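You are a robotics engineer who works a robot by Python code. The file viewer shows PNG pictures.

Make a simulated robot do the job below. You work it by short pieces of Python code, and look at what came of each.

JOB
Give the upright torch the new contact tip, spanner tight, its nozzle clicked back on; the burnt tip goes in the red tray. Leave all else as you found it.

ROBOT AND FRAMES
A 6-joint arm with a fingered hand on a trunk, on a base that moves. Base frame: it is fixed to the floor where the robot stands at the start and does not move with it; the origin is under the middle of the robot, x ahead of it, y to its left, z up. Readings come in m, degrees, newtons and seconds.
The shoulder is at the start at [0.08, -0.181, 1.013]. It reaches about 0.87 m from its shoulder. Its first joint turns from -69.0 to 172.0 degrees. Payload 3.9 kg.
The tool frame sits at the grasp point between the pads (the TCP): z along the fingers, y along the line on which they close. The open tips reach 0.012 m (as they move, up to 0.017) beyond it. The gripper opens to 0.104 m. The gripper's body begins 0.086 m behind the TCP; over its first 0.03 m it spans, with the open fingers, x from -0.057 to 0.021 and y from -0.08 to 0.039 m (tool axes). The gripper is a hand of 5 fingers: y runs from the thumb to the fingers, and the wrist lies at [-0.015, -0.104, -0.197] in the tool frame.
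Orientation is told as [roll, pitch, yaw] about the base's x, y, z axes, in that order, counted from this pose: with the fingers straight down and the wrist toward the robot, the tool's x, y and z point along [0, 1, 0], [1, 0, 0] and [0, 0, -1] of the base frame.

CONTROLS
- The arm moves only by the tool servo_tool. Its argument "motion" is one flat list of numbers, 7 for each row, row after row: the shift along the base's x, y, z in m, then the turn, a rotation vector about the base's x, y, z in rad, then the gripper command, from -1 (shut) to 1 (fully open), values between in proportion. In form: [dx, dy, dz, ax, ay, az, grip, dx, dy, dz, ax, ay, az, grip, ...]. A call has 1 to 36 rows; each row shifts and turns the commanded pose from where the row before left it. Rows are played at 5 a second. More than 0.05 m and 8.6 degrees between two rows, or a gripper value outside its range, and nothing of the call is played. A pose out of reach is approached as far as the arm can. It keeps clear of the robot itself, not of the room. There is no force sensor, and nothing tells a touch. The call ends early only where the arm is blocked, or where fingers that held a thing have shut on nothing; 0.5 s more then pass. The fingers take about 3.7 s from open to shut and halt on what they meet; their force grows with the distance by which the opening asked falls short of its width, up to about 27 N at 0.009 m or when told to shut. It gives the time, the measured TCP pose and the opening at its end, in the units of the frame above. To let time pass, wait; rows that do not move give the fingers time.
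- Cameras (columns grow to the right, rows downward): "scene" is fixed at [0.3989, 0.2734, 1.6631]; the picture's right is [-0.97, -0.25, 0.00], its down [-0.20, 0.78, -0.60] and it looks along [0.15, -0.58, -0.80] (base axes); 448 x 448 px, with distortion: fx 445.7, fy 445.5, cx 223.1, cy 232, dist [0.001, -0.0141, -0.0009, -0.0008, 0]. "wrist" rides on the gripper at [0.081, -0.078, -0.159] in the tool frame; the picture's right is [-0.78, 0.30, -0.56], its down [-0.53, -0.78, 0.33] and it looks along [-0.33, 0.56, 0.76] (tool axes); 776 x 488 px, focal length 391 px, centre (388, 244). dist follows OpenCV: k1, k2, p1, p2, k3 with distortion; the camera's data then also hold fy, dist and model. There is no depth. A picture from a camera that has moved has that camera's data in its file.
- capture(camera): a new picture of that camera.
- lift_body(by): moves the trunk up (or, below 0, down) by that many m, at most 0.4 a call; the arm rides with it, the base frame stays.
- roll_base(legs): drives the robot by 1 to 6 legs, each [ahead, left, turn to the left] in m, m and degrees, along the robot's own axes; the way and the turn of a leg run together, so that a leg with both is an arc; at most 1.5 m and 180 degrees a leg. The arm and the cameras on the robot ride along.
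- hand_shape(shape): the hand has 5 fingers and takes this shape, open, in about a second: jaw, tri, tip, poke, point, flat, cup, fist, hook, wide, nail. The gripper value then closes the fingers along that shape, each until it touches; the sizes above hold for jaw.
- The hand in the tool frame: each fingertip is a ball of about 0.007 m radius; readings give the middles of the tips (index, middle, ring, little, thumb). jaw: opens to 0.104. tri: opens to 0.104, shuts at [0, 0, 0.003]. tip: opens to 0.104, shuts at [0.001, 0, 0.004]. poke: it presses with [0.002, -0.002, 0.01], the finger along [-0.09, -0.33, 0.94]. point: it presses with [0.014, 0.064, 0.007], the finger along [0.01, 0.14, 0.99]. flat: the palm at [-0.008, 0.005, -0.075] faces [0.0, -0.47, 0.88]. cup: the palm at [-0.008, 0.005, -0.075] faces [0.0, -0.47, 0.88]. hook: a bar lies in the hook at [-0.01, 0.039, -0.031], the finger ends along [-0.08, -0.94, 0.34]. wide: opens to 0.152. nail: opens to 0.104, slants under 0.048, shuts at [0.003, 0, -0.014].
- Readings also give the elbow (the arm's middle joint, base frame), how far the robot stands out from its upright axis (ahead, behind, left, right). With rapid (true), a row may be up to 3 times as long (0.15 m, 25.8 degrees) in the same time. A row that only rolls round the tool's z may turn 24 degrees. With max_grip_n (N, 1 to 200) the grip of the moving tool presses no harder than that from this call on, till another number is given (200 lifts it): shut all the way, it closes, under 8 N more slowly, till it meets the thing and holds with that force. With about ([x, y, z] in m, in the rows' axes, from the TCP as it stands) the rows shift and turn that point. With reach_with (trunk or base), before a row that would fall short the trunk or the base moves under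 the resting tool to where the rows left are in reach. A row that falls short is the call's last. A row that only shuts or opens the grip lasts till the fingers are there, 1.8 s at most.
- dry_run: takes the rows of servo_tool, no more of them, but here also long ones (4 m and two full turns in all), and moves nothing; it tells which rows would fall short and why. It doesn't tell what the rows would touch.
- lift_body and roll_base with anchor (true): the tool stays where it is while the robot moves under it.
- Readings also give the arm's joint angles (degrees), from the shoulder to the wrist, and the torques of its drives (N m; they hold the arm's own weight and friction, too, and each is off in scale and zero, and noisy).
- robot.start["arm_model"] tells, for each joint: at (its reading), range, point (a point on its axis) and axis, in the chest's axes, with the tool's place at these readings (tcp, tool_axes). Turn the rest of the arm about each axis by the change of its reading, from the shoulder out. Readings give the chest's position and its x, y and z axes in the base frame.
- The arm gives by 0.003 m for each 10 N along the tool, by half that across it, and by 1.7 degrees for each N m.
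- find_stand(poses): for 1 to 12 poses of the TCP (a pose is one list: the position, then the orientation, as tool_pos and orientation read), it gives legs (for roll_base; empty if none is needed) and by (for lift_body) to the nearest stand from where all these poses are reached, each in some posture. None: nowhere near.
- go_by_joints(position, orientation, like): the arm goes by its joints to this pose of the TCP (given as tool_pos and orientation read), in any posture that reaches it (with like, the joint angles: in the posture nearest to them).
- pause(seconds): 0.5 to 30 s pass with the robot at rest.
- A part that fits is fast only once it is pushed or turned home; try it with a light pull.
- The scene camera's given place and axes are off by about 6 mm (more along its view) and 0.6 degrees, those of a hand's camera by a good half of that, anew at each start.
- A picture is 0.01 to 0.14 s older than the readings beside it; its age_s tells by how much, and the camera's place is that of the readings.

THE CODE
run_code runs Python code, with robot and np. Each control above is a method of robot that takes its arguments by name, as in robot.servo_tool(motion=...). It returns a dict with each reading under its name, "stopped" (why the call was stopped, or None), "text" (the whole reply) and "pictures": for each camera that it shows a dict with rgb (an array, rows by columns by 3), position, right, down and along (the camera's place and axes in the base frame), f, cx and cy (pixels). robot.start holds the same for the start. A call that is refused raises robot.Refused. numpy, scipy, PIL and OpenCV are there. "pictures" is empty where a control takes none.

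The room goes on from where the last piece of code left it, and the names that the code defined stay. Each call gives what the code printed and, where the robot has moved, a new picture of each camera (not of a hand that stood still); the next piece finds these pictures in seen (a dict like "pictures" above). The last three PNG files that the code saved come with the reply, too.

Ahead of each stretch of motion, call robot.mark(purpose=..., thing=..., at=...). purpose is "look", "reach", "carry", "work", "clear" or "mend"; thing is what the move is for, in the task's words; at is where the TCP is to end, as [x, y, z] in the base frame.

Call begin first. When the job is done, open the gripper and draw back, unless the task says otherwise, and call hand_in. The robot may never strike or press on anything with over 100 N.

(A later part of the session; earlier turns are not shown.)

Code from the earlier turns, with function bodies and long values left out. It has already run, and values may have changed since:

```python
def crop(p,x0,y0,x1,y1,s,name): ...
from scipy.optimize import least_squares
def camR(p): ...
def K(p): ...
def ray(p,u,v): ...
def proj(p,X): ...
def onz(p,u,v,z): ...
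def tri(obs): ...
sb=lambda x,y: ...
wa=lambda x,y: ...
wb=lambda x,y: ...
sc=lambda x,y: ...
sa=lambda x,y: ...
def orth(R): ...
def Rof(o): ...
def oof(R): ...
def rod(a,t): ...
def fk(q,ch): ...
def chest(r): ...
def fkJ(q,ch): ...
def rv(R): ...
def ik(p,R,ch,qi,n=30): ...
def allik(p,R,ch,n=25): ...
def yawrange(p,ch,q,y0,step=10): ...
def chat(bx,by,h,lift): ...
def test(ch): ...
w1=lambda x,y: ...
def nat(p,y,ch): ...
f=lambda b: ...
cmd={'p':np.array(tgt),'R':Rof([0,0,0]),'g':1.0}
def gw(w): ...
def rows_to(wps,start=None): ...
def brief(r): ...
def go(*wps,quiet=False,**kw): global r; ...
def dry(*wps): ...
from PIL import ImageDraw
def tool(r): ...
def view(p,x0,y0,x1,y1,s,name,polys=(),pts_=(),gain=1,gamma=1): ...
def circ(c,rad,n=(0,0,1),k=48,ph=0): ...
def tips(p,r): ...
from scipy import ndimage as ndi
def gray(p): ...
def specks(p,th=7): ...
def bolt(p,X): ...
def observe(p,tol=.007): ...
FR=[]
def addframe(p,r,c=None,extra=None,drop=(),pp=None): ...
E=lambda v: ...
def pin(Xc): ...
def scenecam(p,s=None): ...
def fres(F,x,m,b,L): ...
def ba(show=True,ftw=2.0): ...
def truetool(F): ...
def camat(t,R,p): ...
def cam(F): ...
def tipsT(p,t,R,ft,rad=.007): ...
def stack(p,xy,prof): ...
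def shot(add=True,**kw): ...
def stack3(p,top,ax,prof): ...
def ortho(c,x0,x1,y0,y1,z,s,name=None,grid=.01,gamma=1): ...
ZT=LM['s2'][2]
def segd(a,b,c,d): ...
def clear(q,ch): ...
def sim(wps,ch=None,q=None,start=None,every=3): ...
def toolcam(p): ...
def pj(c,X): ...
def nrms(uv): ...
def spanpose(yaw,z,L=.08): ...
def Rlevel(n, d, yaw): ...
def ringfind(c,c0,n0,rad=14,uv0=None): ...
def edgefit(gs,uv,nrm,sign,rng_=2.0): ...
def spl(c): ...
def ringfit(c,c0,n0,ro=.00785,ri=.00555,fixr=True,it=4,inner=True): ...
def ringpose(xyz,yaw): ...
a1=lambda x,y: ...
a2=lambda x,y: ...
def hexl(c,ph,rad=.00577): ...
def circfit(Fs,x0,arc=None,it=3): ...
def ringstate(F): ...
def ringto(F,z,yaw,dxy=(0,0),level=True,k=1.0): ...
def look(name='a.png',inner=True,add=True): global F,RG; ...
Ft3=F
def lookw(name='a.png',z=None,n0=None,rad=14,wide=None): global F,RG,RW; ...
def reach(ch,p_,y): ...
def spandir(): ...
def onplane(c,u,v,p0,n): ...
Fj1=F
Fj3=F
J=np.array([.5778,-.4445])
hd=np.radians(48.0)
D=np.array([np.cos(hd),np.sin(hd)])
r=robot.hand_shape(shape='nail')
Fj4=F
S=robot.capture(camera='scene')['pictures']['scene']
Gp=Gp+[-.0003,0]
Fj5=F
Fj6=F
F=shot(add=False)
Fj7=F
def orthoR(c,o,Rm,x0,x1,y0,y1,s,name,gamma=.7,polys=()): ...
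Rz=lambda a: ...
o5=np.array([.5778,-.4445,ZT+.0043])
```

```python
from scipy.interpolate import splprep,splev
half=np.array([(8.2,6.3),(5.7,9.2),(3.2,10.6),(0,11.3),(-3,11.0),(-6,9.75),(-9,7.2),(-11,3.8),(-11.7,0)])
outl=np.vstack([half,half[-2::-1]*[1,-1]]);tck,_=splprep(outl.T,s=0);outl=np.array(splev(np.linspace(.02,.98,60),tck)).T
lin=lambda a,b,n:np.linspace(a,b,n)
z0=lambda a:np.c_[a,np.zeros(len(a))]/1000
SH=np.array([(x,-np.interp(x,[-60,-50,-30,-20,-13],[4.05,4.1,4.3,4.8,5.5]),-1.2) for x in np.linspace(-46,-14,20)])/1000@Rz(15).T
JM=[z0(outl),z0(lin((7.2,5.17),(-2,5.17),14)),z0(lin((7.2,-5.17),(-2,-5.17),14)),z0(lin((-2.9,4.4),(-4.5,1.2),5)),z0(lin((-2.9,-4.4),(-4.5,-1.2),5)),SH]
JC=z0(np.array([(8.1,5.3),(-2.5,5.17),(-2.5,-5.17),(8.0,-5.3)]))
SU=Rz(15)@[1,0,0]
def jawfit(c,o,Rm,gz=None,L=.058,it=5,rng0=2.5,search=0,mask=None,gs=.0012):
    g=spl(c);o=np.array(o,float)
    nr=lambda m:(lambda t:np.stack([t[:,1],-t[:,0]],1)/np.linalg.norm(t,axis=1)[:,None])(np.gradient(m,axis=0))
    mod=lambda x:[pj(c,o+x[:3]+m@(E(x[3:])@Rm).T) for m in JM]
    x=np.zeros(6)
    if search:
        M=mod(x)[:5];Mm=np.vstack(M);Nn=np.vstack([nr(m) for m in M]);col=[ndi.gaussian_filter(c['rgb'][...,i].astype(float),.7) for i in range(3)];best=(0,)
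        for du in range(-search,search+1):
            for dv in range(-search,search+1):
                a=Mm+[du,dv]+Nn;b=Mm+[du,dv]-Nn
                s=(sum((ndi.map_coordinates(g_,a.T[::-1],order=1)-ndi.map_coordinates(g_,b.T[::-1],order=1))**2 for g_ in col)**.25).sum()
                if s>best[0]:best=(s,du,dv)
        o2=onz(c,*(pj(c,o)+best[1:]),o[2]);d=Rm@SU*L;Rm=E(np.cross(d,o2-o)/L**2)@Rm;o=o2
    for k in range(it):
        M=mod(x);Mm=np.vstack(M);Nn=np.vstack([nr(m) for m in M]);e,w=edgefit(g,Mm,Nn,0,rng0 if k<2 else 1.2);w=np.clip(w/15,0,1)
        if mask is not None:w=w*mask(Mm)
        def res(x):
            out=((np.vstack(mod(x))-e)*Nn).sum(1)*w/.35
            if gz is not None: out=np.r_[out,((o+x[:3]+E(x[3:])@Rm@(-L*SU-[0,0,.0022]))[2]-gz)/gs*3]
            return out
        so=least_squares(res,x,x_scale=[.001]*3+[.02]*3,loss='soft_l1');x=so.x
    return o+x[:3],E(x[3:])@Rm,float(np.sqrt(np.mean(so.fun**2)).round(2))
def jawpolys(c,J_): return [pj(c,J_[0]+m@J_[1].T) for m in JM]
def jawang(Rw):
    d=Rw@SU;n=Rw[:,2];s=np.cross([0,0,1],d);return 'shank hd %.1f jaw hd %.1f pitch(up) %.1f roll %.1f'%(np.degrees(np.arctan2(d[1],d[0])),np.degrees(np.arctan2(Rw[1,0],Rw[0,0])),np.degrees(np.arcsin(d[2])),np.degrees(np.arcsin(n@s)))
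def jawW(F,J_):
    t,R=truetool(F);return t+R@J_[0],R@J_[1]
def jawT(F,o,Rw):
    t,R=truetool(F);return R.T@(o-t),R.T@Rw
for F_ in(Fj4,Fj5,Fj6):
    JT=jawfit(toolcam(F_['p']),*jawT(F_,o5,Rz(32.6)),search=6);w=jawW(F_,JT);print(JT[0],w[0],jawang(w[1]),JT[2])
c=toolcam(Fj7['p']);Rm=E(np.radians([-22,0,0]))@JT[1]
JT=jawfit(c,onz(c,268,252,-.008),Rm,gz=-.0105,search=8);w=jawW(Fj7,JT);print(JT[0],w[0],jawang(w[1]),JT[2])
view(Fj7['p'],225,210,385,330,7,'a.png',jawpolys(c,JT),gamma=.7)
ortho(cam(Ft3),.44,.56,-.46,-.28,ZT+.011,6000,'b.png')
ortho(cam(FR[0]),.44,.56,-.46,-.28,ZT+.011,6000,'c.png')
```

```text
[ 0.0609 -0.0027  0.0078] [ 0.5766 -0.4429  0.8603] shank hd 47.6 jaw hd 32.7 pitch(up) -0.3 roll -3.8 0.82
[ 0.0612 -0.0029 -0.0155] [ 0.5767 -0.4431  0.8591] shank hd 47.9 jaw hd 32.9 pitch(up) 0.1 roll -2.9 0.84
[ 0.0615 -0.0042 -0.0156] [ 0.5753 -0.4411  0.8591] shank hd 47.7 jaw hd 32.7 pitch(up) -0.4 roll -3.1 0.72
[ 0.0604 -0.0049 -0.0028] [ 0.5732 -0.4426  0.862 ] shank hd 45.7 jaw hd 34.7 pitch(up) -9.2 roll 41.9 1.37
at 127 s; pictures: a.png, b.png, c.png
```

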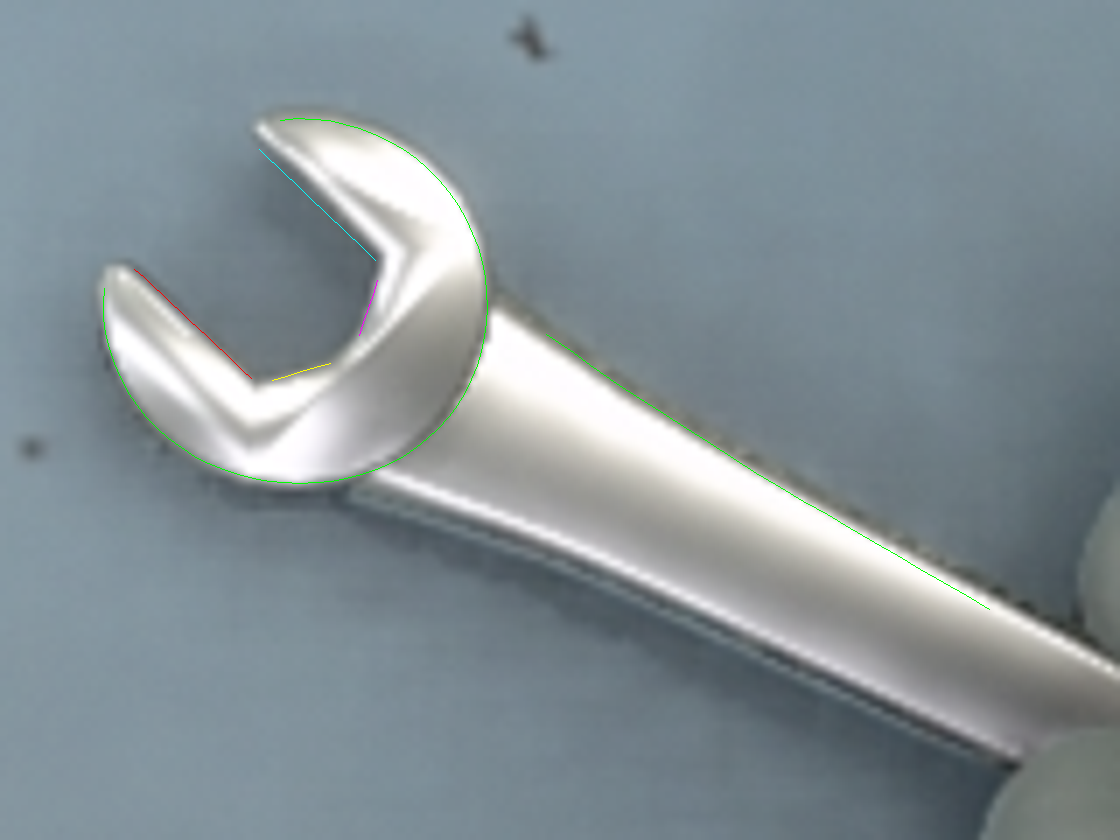

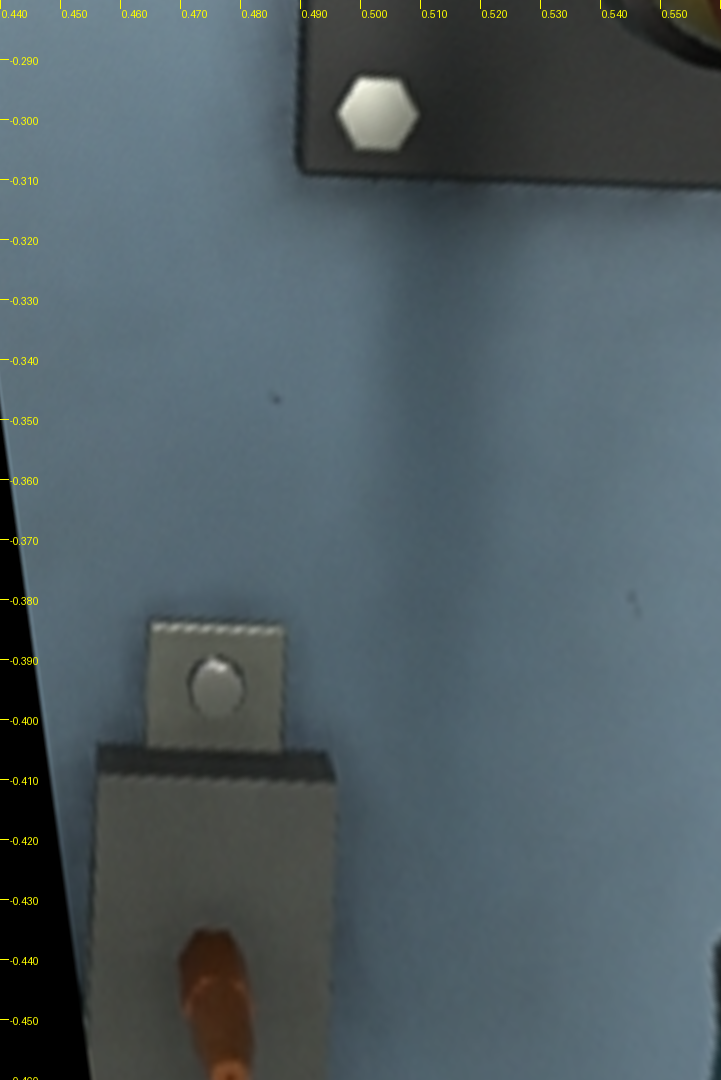

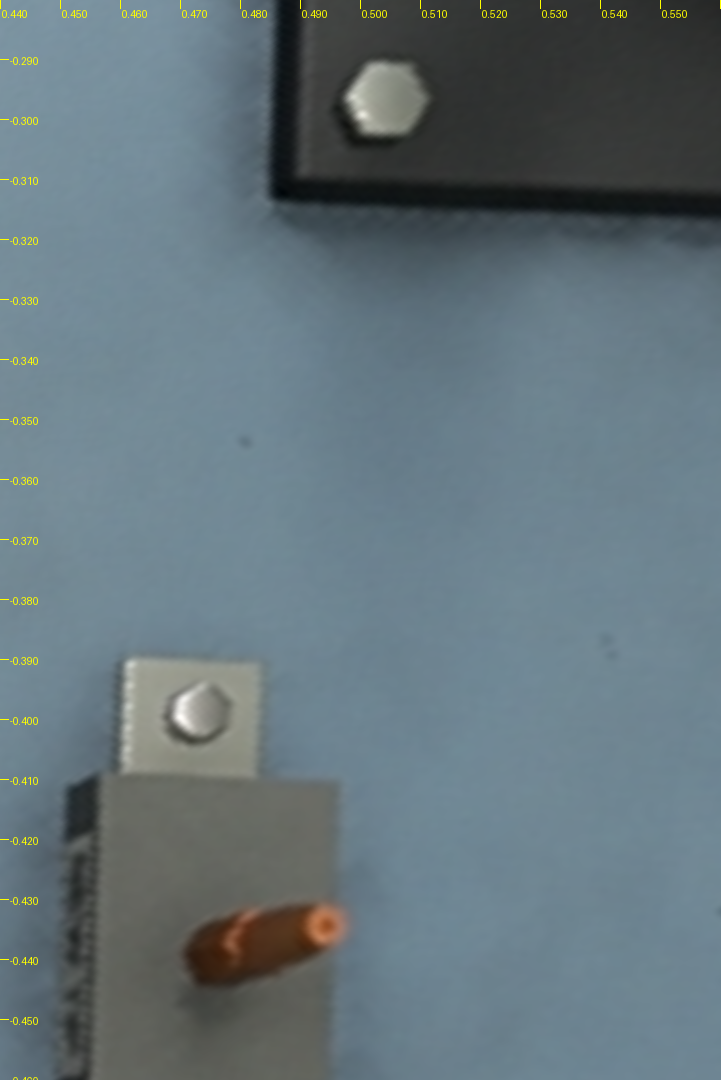

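```python
chn=chest(r);qn_=np.array(r['joint angles'])
for ring in [(.486,-.461)]:
  for hd_ in (0,10,20,30,40):
    Dd=np.array([np.cos(np.radians(hd_)),np.sin(np.radians(hd_))]);g_=np.array(ring)+Dd*.054
    q,e,m,sv=ik(np.array([*g_,.864]),Rof([-6,0,hd_-90]),chn,qn_,60);print(hd_,g_,round(e,4),int(m),round(sv,3),clear(q,chn))
q,e,m,sv=ik(np.array([.503,-.37,.868]),Rof([0,-4,-18]),chn,qn_,60);print('bridge',e,m,sv,clear(q,chn))
# learn the outline from the flat pictures
nr=lambda m:(lambda t:np.stack([t[:,1],-t[:,0]],1)/np.linalg.norm(t,axis=1)[:,None])(np.gradient(m,axis=0))
o5c=o5+Rz(32.6)@[0,-.0003,0];acc=[]
for F_ in (Fj4,Fj5):
    c=cam(F_);g=spl(c);new=[]
    for m in JM:
        Xw=o5c+m@Rz(32.6).T;uv=pj(c,Xw);n_=nr(uv);e,w=edgefit(g,uv,n_,0,1.6);d=((e-uv)*n_).sum(1);d[w==0]=np.median(d[w>0]);d=ndi.gaussian_filter1d(ndi.median_filter(d,7,mode='nearest'),1.5,mode='nearest')
        new.append(np.array([Rz(32.6).T@(onz(c,*(u+n*dd),X[2])-o5c) for u,n,dd,X in zip(uv,n_,d,Xw)]))
    acc.append(new)
JM0=JM;JM=[(a+b)/2 for a,b in zip(*acc)];print(JM[1][:,1].mean(),JM[2][:,1].mean())
for F_,o_,h_ in((Fj4,o5,32.6),(Fj5,o5,32.6),(Fj6,o5,32.6),(Fj1,np.array([.559,-.4285,ZT+.0043]),33.7),(Fj3,np.array([.559,-.4285,ZT+.0043]),33.7)):
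    J_=jawfit(toolcam(F_['p']),*jawT(F_,o_,Rz(h_)),search=6);w=jawW(F_,J_);print(J_[0],w[0],jawang(w[1]),J_[2])
view(seen['scene'],210,160,280,220,14,'a.png')
```

```text
0 [ 0.54  -0.461] 0.0 30 0.047 [106, -6, 9, 54, 138]
10 [ 0.5392 -0.4516] 0.0 39 0.07 [129, -9, -5, 42, 109]
20 [ 0.5367 -0.4425] 0.0001 41 0.087 [152, -11, -11, 38, 79]
30 [ 0.5328 -0.434 ] 0.0 43 0.101 [175, -2, -2, 42, 50]
40 [ 0.5274 -0.4263] 0.0 46 0.111 [197, 15, 15, 54, 23]
bridge 6.591200159427429e-05 51.69084753798282 0.12464490702705441 [287, 96, 96, 82, 47]
0.005079762033041735 -0.0052638432954254105
[ 0.0606 -0.0009  0.0122] [ 0.5777 -0.4444  0.8559] shank hd 47.6 jaw hd 32.6 pitch(up) 0.1 roll -1.0 0.53
[ 0.0609 -0.0011 -0.0118] [ 0.5778 -0.4445  0.8554] shank hd 47.9 jaw hd 32.9 pitch(up) 0.4 roll -0.3 0.59
[ 0.0612 -0.0024 -0.0118] [ 0.5765 -0.4425  0.8553] shank hd 47.9 jaw hd 32.9 pitch(up) 0.3 roll -0.3 0.63
[ 0.0567 -0.0004  0.0064] [ 0.5587 -0.4286  0.8554] shank hd 48.8 jaw hd 33.8 pitch(up) -0.6 roll -1.0 0.66
[ 0.0564 -0.0016  0.0216] [ 0.557  -0.4272  0.856 ] shank hd 48.6 jaw hd 33.7 pitch(up) -0.3 roll -1.4 0.73
at 127 s; pictures: a.png
```

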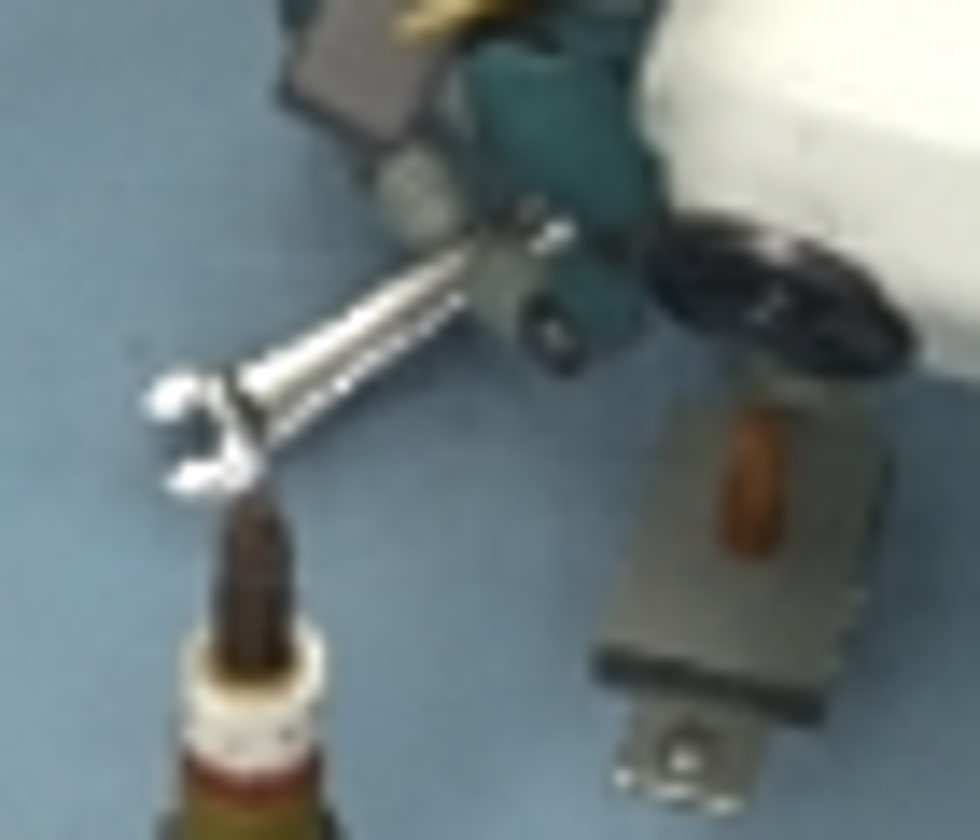

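```python
c=toolcam(Fj7['p'])
print(tri([(cam(Fj7),*pj(c,JT[0])),(scenecam(seen['scene']),210+183/14-.5,160+440/14-.5)]))
go(dict(p=[*Gp,.876],v=.006));print(r['fingertips'])
F=shot(add=False);Fj8=F;c=toolcam(F['p'])
JT=jawfit(c,JT[0],JT[1],gz=-.0105,search=14);w=jawW(F,JT);print(JT[0],w[0],jawang(w[1]),JT[2])
view(F['p'],220,190,470,390,4,'a.png',jawpolys(c,JT),gamma=.7)
```

```text
(array([ 0.5769, -0.4463,  0.8531]), [0.0012, 0.0012])
t 128.2 stopped None pos [0.5375, -0.4893, 0.8783] ori [-0.1, 0.3, -42.1] w 0.0034 
 q [18.4, 35.2, 0.0, 66.6, 10.9, -58.6, 38.7] tau [12.34, 8.49, -0.43, 4.76, -1.28, 0.29, 0.07]
[[0.0037, 0.0063, -0.0152], [-0.009, -0.0021, -0.0588], [-0.0249, -0.0044, -0.0653], [-0.0374, -0.0065, -0.071], [0.0027, -0.0133, -0.0141]]
seen tool [ 0.537  -0.49    0.8774] [ -0.12   0.3  -42.04] err mm [ 0.35 -0.2   1.38] n 2 bad [] max 0.9
[ 0.0597 -0.0014  0.0032] [ 0.576  -0.4447  0.8741] shank hd 42.7 jaw hd 29.6 pitch(up) -15.5 roll 28.7 1.34
at 128 s; pictures: scene, wrist, a.png
```

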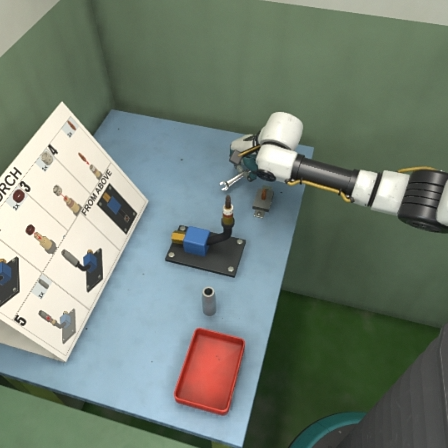

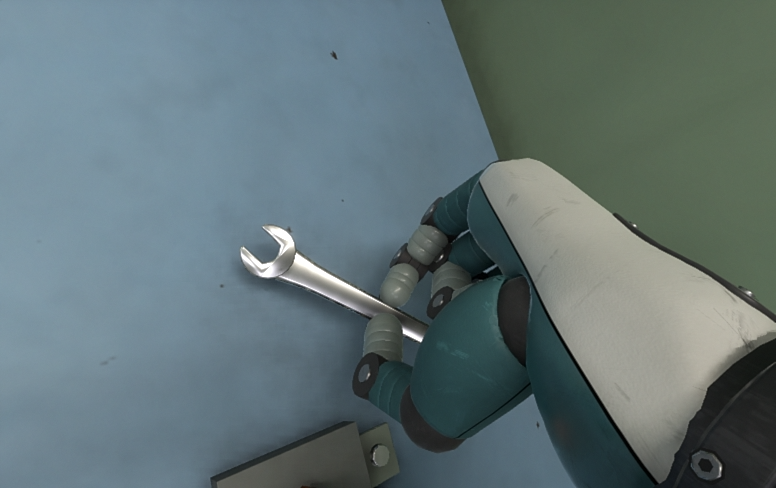

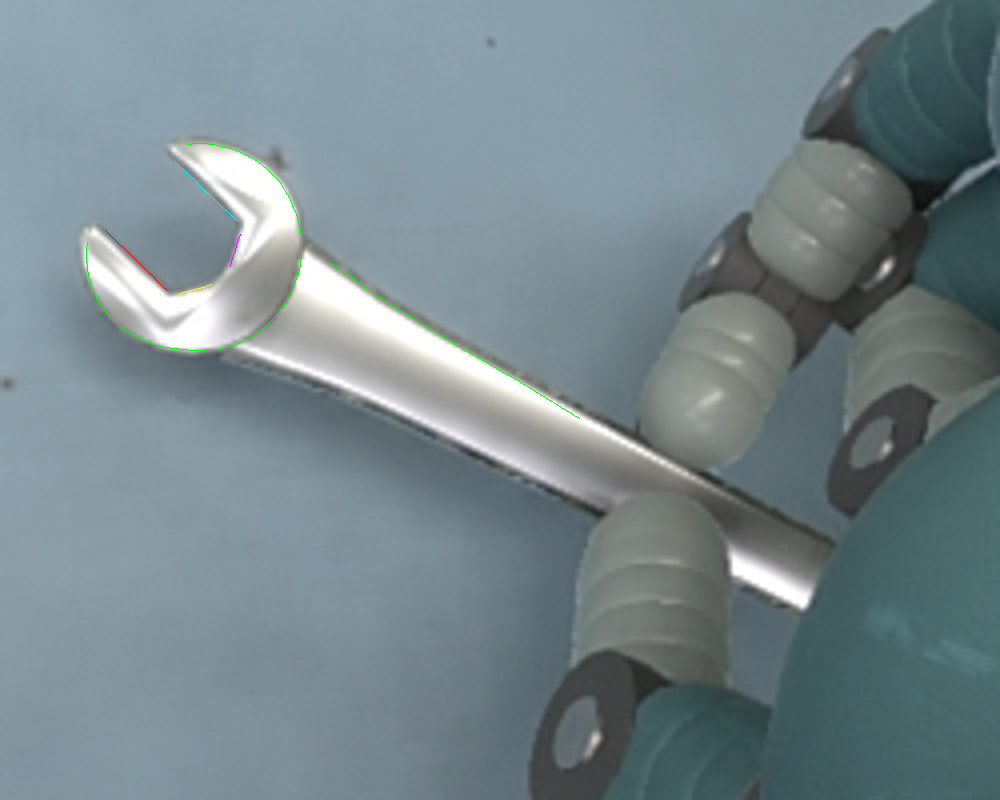

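```python
PIN=np.array([.003,-.0035,-.0098])
Rb=Rof([10,0,-18]);pb=np.array([.5075,-.3576,.865])-Rb@PIN;print(pb)
robot.mark(purpose='carry',thing='spanner',at=pb.tolist())
wps=[dict(p=[.545,-.455,.893],o=[5,0,-22],v=.012,w=5),dict(p=[.515,-.385,.89],R=Rb,v=.014),dict(p=pb+[0,0,.018],v=.012)]
sim(wps+[dict(p=pb)],every=2)
go(*wps);print(r['fingertips'])
F=shot(add=False);c=toolcam(F['p'])
JT=jawfit(c,JT[0],JT[1],gz=-.0105,search=14);w=jawW(F,JT);print(JT[0],w[0],jawang(w[1]),JT[2],'ring',w[0]-w[1]@SU*.1215)
view(F['p'],220,190,470,390,4,'a.png',jawpolys(c,JT),gamma=.7)
S=robot.capture(camera='scene')['pictures']['scene'];view(S,205,185,285,255,12,'b.png',pts_=[proj(scenecam(S),w[0]),proj(scenecam(S),w[0]-w[1]@SU*.1215)])
```

```text
[ 0.5104 -0.3599  0.8548]
[ 0.5383 -0.4829  0.8794] [  1.   0. -38.] [ 18.  36.   0.  67.  15. -57.  35.] e 0.0 m 58 sv 0.095 [221, 87, 87, 144, 82]
[ 0.5417 -0.4689  0.8862] [  3.   0. -30.] [ 16.  38.   0.  71.  24. -56.  27.] e 0.0 m 59 sv 0.094 [231, 94, 94, 152, 77]
[ 0.545 -0.455  0.893] [  5.  -0. -22.] [ 15.  40.   0.  73.  33. -55.  18.] e 0.0 m 60 sv 0.091 [237, 102, 102, 156, 75]
[ 0.535  -0.4317  0.892 ] [  7.   0. -21.] [ 10.  41.   0.  79.  34. -55.  21.] e 0.0 m 59 sv 0.096 [253, 99, 99, 142, 62]
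[ 0.525  -0.4083  0.891 ] [  8.   0. -19.] [  6.  41.   0.  85.  34. -55.  24.] e 0.0 m 59 sv 0.1 [267, 99, 99, 126, 54]
[ 0.515 -0.385  0.89 ] [ 10.   0. -18.] [  3.  41.   0.  90.  35. -55.  26.] e 0.0 m 54 sv 0.103 [280, 101, 101, 108, 51]
[ 0.512  -0.3682  0.8786] [ 10.   0. -18.] [  2.  38.   0.  91.  32. -55.  27.] e 0.0 m 53 sv 0.109 [280, 96, 96, 93, 45]
[ 0.5104 -0.3599  0.8548] [ 10.   0. -18.] [  2.  35.   0.  88.  29. -53.  25.] e 0.0 m 56 sv 0.109 [278, 92, 92, 85, 43]
t 131.7 stopped None pos [0.5104, -0.3607, 0.8738] ori [9.9, -0.2, -17.9] w 0.0035 
 q [1.2, 37.0, 0.0, 92.1, 29.4, -55.2, 28.1] tau [9.49, 7.96, -0.42, 4.35, -0.95, 0.43, 0.05]
[[0.0041, 0.0073, -0.0131], [-0.009, -0.0021, -0.0588], [-0.0249, -0.0044, -0.0653], [-0.0374, -0.0065, -0.071], [0.0017, -0.0127, -0.0153]]
seen tool [ 0.51   -0.3597  0.8735] [  9.87  -0.1  -17.97] err mm [-0.48  0.15  0.68] n 4 bad ['s13', 'b3'] max 1.8
[ 0.0594 -0.0063  0.0022] [ 0.5221 -0.3017  0.8815] shank hd 75.0 jaw hd 60.1 pitch(up) -5.1 roll 6.8 1.04 ring [ 0.4908 -0.4186  0.8923]
at 132 s; pictures: scene, wrist, a.png, b.png
```

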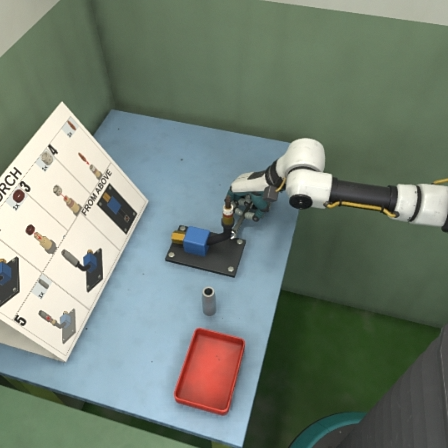

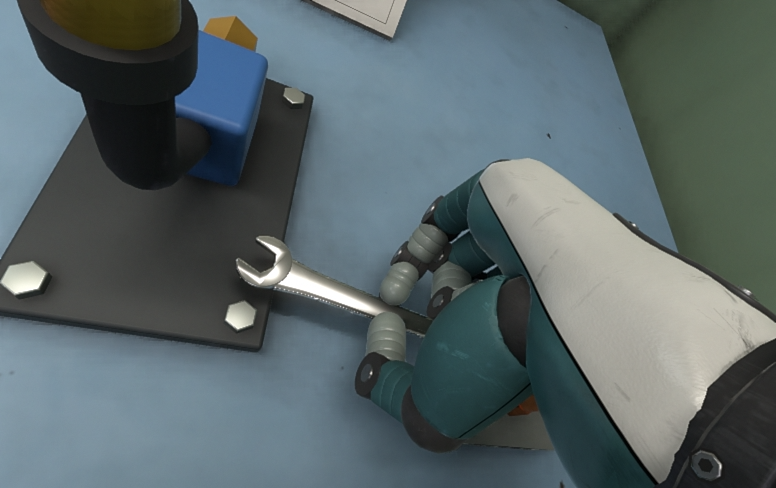

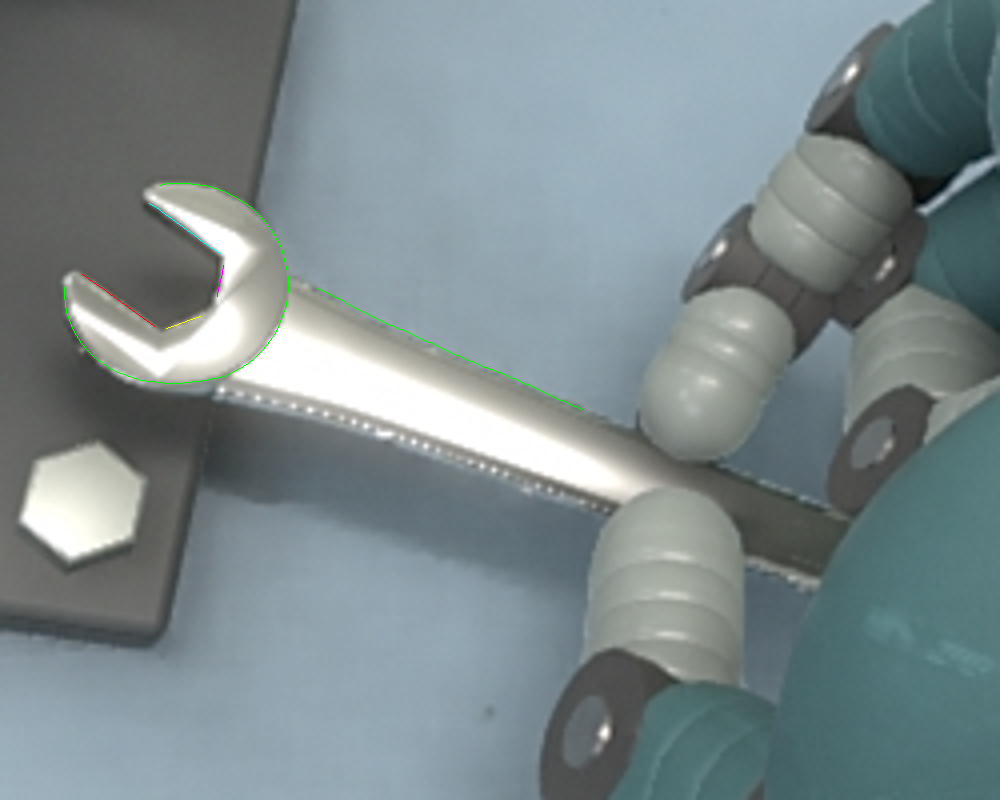

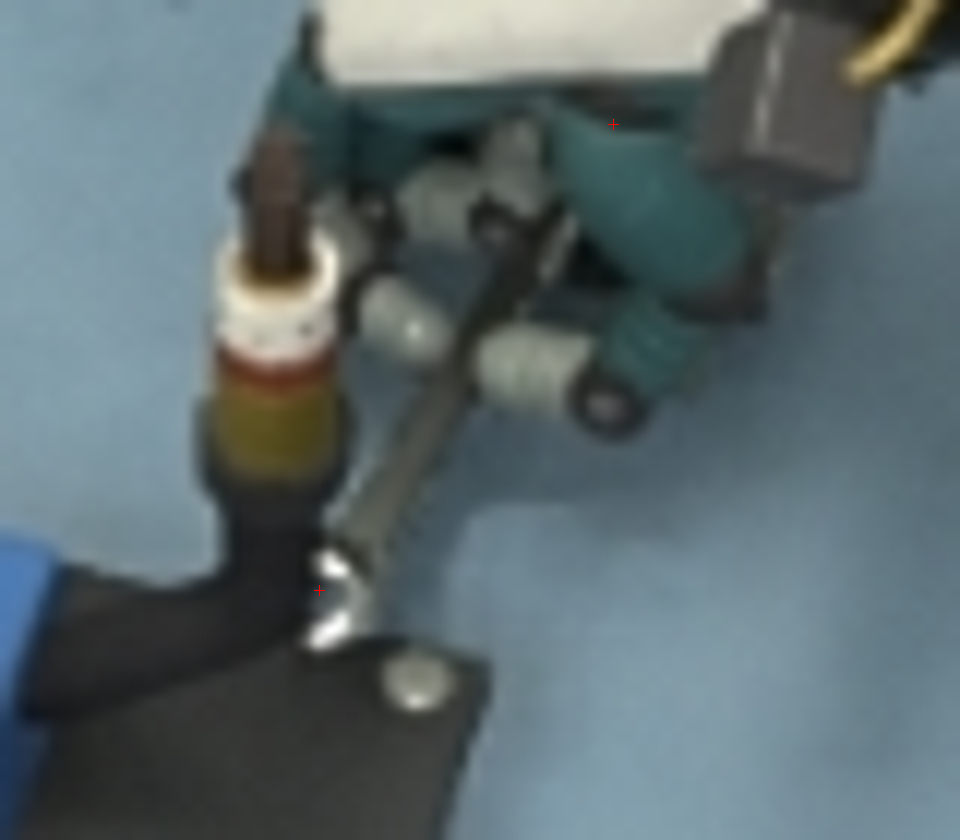

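```python
Rb=Rof([10,0,-22.5]);pb=np.array([.507,-.3578,.8648])-Rb@PIN
go(dict(p=pb+[0,0,.008],R=Rb,n=2),dict(p=pb,n=3));print(r['fingertips'])
F=shot(add=False);c=toolcam(F['p'])
JT=jawfit(c,JT[0],JT[1],gz=-.0105,search=14);w=jawW(F,JT);print(JT[0],w[0],jawang(w[1]),JT[2],'ring',w[0]-w[1]@SU*.1215)
view(F['p'],220,190,470,390,4,'a.png',jawpolys(c,JT),gamma=.7)
```

```text
t 133.5 stopped None pos [0.5099, -0.3616, 0.8562] ori [10.0, 0.0, -22.3] w 0.0041 
 q [1.6, 33.9, 0.0, 89.2, 24.3, -53.7, 31.7] tau [8.7, 6.63, -0.63, 3.99, -0.98, 0.25, 0.02]
[[0.0041, 0.0073, -0.0131], [-0.009, -0.0021, -0.0588], [-0.0249, -0.0044, -0.0653], [-0.0374, -0.0065, -0.071], [0.0017, -0.0127, -0.0153]]
seen tool [ 0.51   -0.3606  0.8558] [ 10.06  -0.04 -22.32] err mm [ 0.29 -0.27  1.17] n 3 bad [] max 1.9
[ 0.0595 -0.0053  0.0018] [ 0.5275 -0.304   0.8644] shank hd 69.3 jaw hd 54.6 pitch(up) -4.3 roll 11.3 1.19 ring [ 0.4847 -0.4174  0.8734]
at 134 s; pictures: scene, wrist, a.png
```

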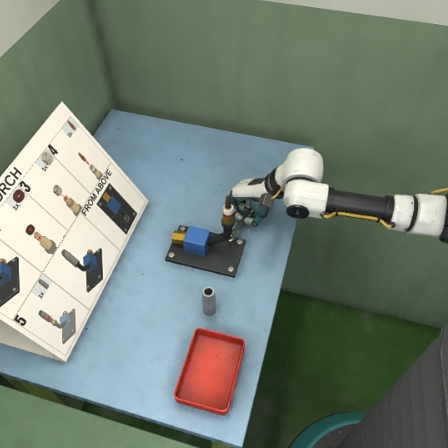

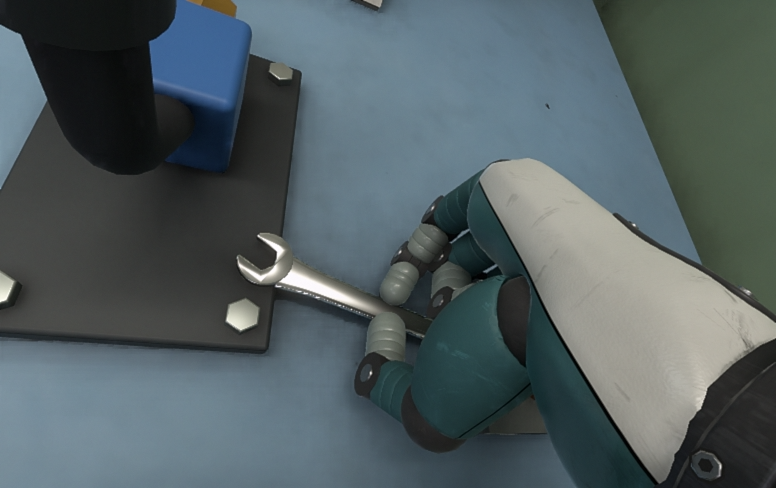

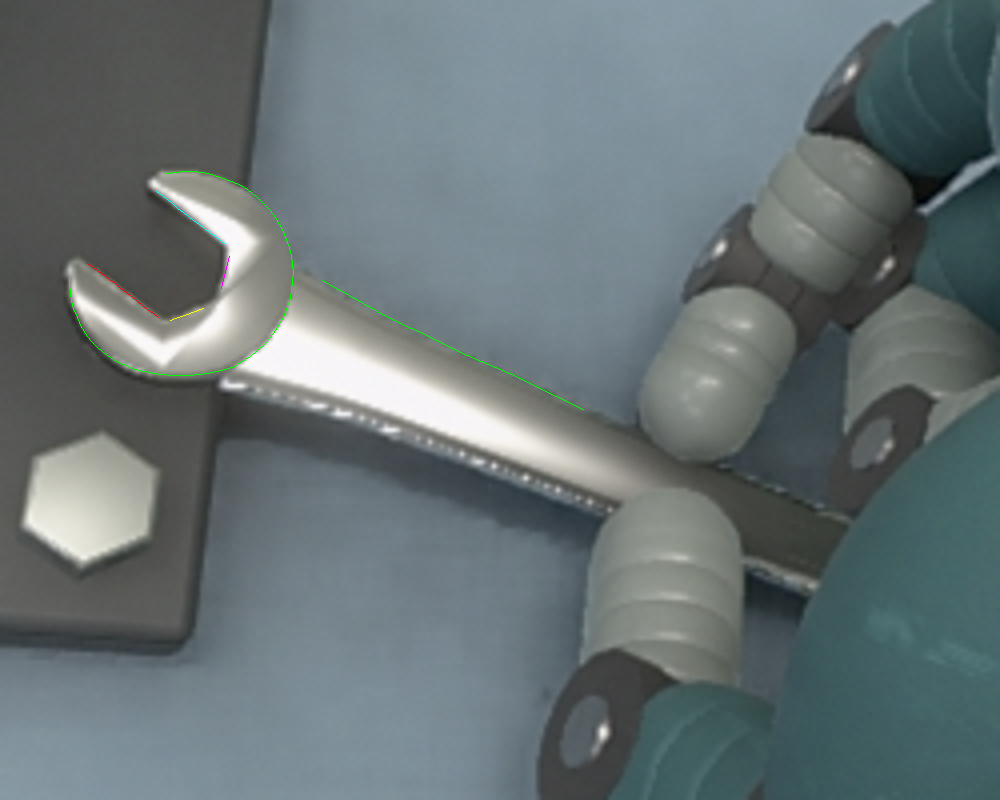

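```python
go(dict(p=pb-[0,0,.002],n=1),dict(g=gw(.022),n=1))
F=shot(add=False);c=toolcam(F['p'])
JT=jawfit(c,*jawT(F,np.array([.5275,-.304,.865]),Rz(54.5)),search=14);JW=jawW(F,JT);print(JW[0],jawang(JW[1]),JT[2],'ring',JW[0]-JW[1]@SU*.1215)
view(F['p'],220,190,470,390,4,'a.png',jawpolys(c,JT),gamma=.7)
```

```text
t 135.5 stopped None pos [0.5098, -0.3596, 0.8534] ori [10.0, 0.0, -22.3] w 0.0228 
 q [1.7, 33.5, 0.0, 88.8, 24.0, -53.4, 31.4] tau [9.52, 7.41, -0.2, 4.65, -1.11, 0.38, 0.1]
seen tool [ 0.5099 -0.3599  0.8527] [ 10.01   0.04 -22.3 ] err mm [0.1  0.41 0.07] n 3 bad [] max 1.2
[ 0.5264 -0.3036  0.8667] shank hd 71.9 jaw hd 56.9 pitch(up) -0.3 roll -2.5 0.72 ring [ 0.4886 -0.4191  0.8673]
at 136 s; pictures: scene, wrist, a.png
```

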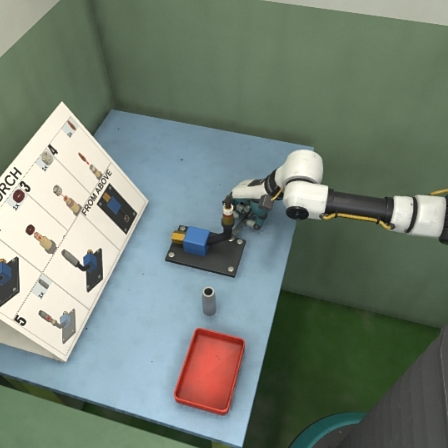

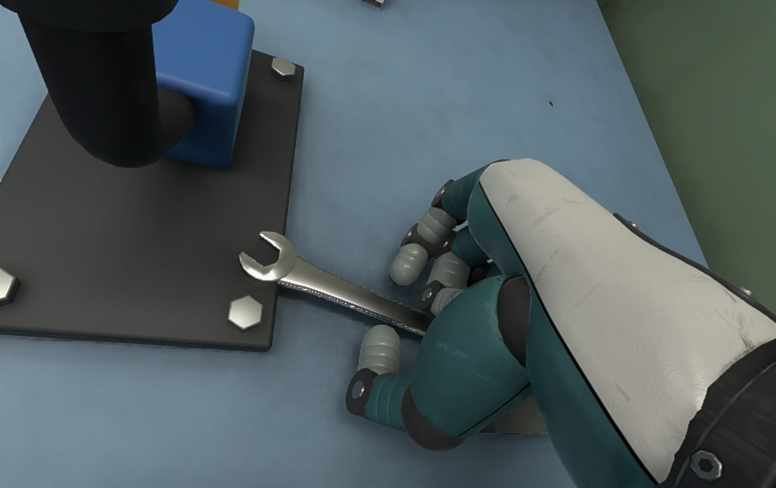

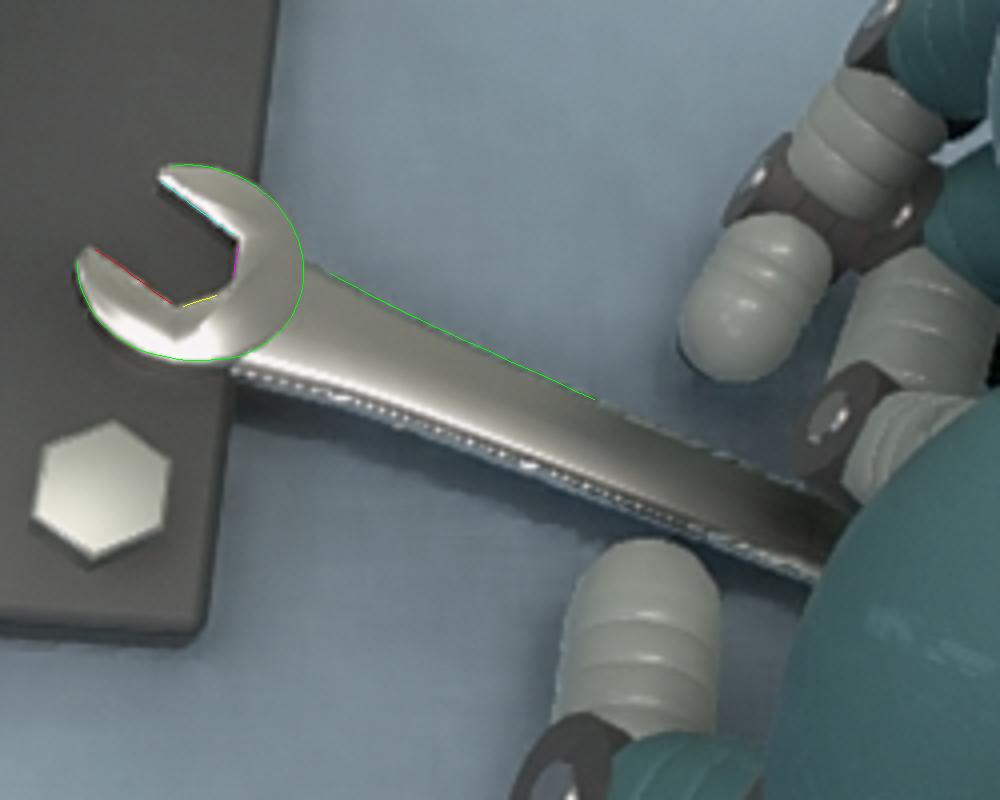

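```python
Gp=np.array([.5045,-.372])
robot.mark(purpose='reach',thing='spanner',at=[*Gp.tolist(),.8678])
go(dict(p=pb+[0,-.002,.018],n=2),dict(p=[*Gp,.892],o=[-.5,-4,-18.5],n=3),quiet=True)
r=robot.hand_shape(shape='tri');cmd['g']=1.0
go(dict(g=gw(.024),n=1),dict(p=[*Gp,.872],n=4),dict(p=[*Gp,.8672],n=2),max_grip_n=8);print(r['fingertips'])
F=shot(add=False);c=toolcam(F['p'])
JT=jawfit(c,*jawT(F,*JW),search=8);JW=jawW(F,JT);print(JT[0],JW[0],jawang(JW[1]),JT[2],'grip pt',JT[0]+JT[1]@(-.072*SU-[0,0,.0022]))
view(F['p'],195,190,445,390,4,'a.png',jawpolys(c,JT),gamma=.7)
```

```text
t 141.4 stopped None pos [0.5043, -0.3727, 0.8662] ori [-0.5, -4.0, -18.5] w 0.0249 
 q [0.0, 32.4, 0.0, 92.4, 13.5, -54.9, 28.8] tau [8.42, 6.57, -0.74, 4.77, -1.34, 0.4, 0.13]
[[0.008, 0.0191, 0.0039], [-0.0085, 0.0187, 0.0037], [-0.0251, -0.0069, -0.0546], [-0.0358, -0.0079, -0.0612], [0.0013, -0.021, 0.0034]]
seen tool [ 0.5042 -0.3719  0.8671] [ -0.4   -3.98 -18.52] err mm [-0.32  0.13 -0.11] n 5 bad [] max 1.7
[ 0.0718 -0.0004  0.0009] [ 0.5267 -0.3037  0.8657] shank hd 71.9 jaw hd 56.9 pitch(up) -0.6 roll -0.9 0.76 grip pt [-0.0002 -0.      0.0029]
at 141 s; pictures: scene, wrist, a.png
```

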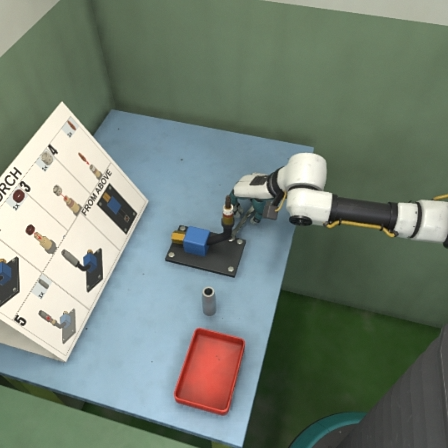

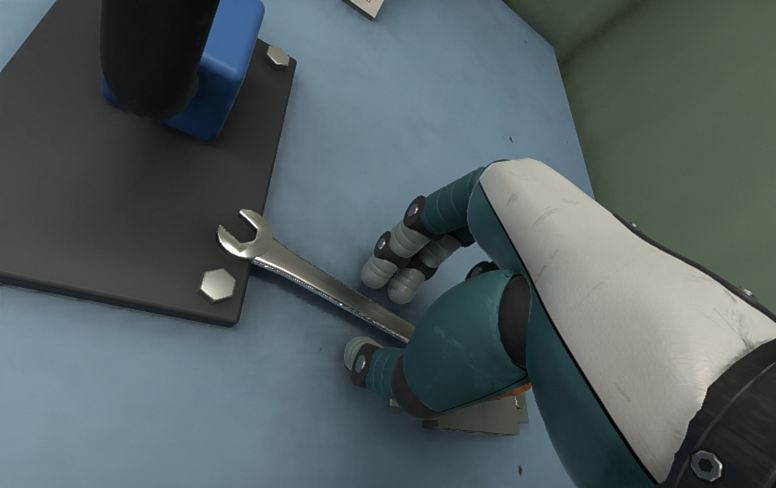

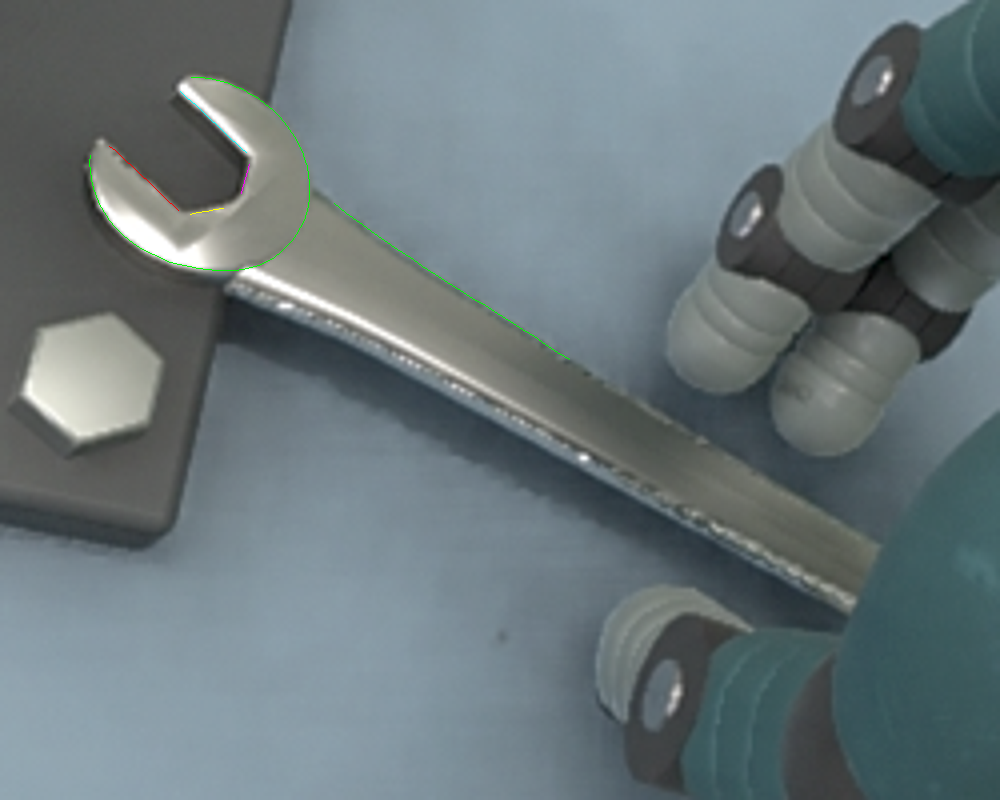

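```python
LG=.072
def jlook(name='a.png',search=10,add=False,box=(195,190,445,390),s=4,gz=.003,mask=None):
    global F,JT,JW
    F=shot(add=add,drop=['b3']);c=toolcam(F['p'])
    JT=jawfit(c,JT[0],JT[1],gz=gz,L=LG,search=search,mask=mask);JW=jawW(F,JT)
    print('jaw tool',JT[0],'world',JW[0],jawang(JW[1]),JT[2],'grip pt',JT[0]+JT[1]@(-LG*SU-[0,0,.0022]),'\n tips',[r['fingertips'][i] for i in(0,1,4)])
    view(F['p'],*box,s,name,jawpolys(c,JT),gamma=.7)
go(dict(g=-1,n=1),dict(n=2),max_grip_n=7);jlook('a.png')
robot.mark(purpose='carry',thing='spanner',at=[.53,-.35,1.03])
go(dict(p=[*Gp,.879],v=.004));jlook('b.png')
```

```text
t 143.3 stopped None pos [0.5044, -0.3726, 0.8659] ori [-0.5, -4.0, -18.5] w 0.0077 
 q [0.1, 32.3, 0.0, 92.3, 13.4, -54.9, 28.8] tau [9.14, 6.98, 0.12, 4.5, -1.26, 0.29, 0.1]
seen tool [ 0.5044 -0.3718  0.8665] [ -0.46  -4.02 -18.49] err mm [-0.09  0.24 -0.73] n 4 bad [] max 1.6
jaw tool [ 0.0713 -0.0027 -0.0001] world [ 0.5245 -0.3033  0.8658] shank hd 73.3 jaw hd 58.3 pitch(up) -0.0 roll -2.2 0.61 grip pt [-0.0006 -0.0007  0.0028] 
 tips [[0.0087, 0.0091, 0.0047], [-0.0094, 0.0099, 0.0028], [-0.0001, -0.0127, 0.0032]]
t 144.3 stopped None pos [0.5046, -0.3719, 0.8788] ori [-0.5, -4.0, -18.5] w 0.0073 
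 q [-0.2, 33.5, 0.0, 94.4, 14.1, -56.7, 29.5] tau [8.72, 7.38, -0.16, 4.85, -1.09, 0.35, 0.1]
seen tool [ 0.5044 -0.3717  0.879 ] [ -0.48  -4.05 -18.49] err mm [-0.07  0.31 -0.04] n 4 bad [] max 0.8
jaw tool [ 0.0713 -0.0034  0.0009] world [ 0.5239 -0.303   0.8773] shank hd 73.8 jaw hd 58.8 pitch(up) -0.9 roll -3.5 0.76 grip pt [-0.0007 -0.0008  0.0028] 
 tips [[0.0087, 0.0091, 0.0047], [-0.0093, 0.0102, 0.0031], [-0.0008, -0.0124, 0.0035]]
at 144 s; pictures: scene, wrist, a.png, b.png
```

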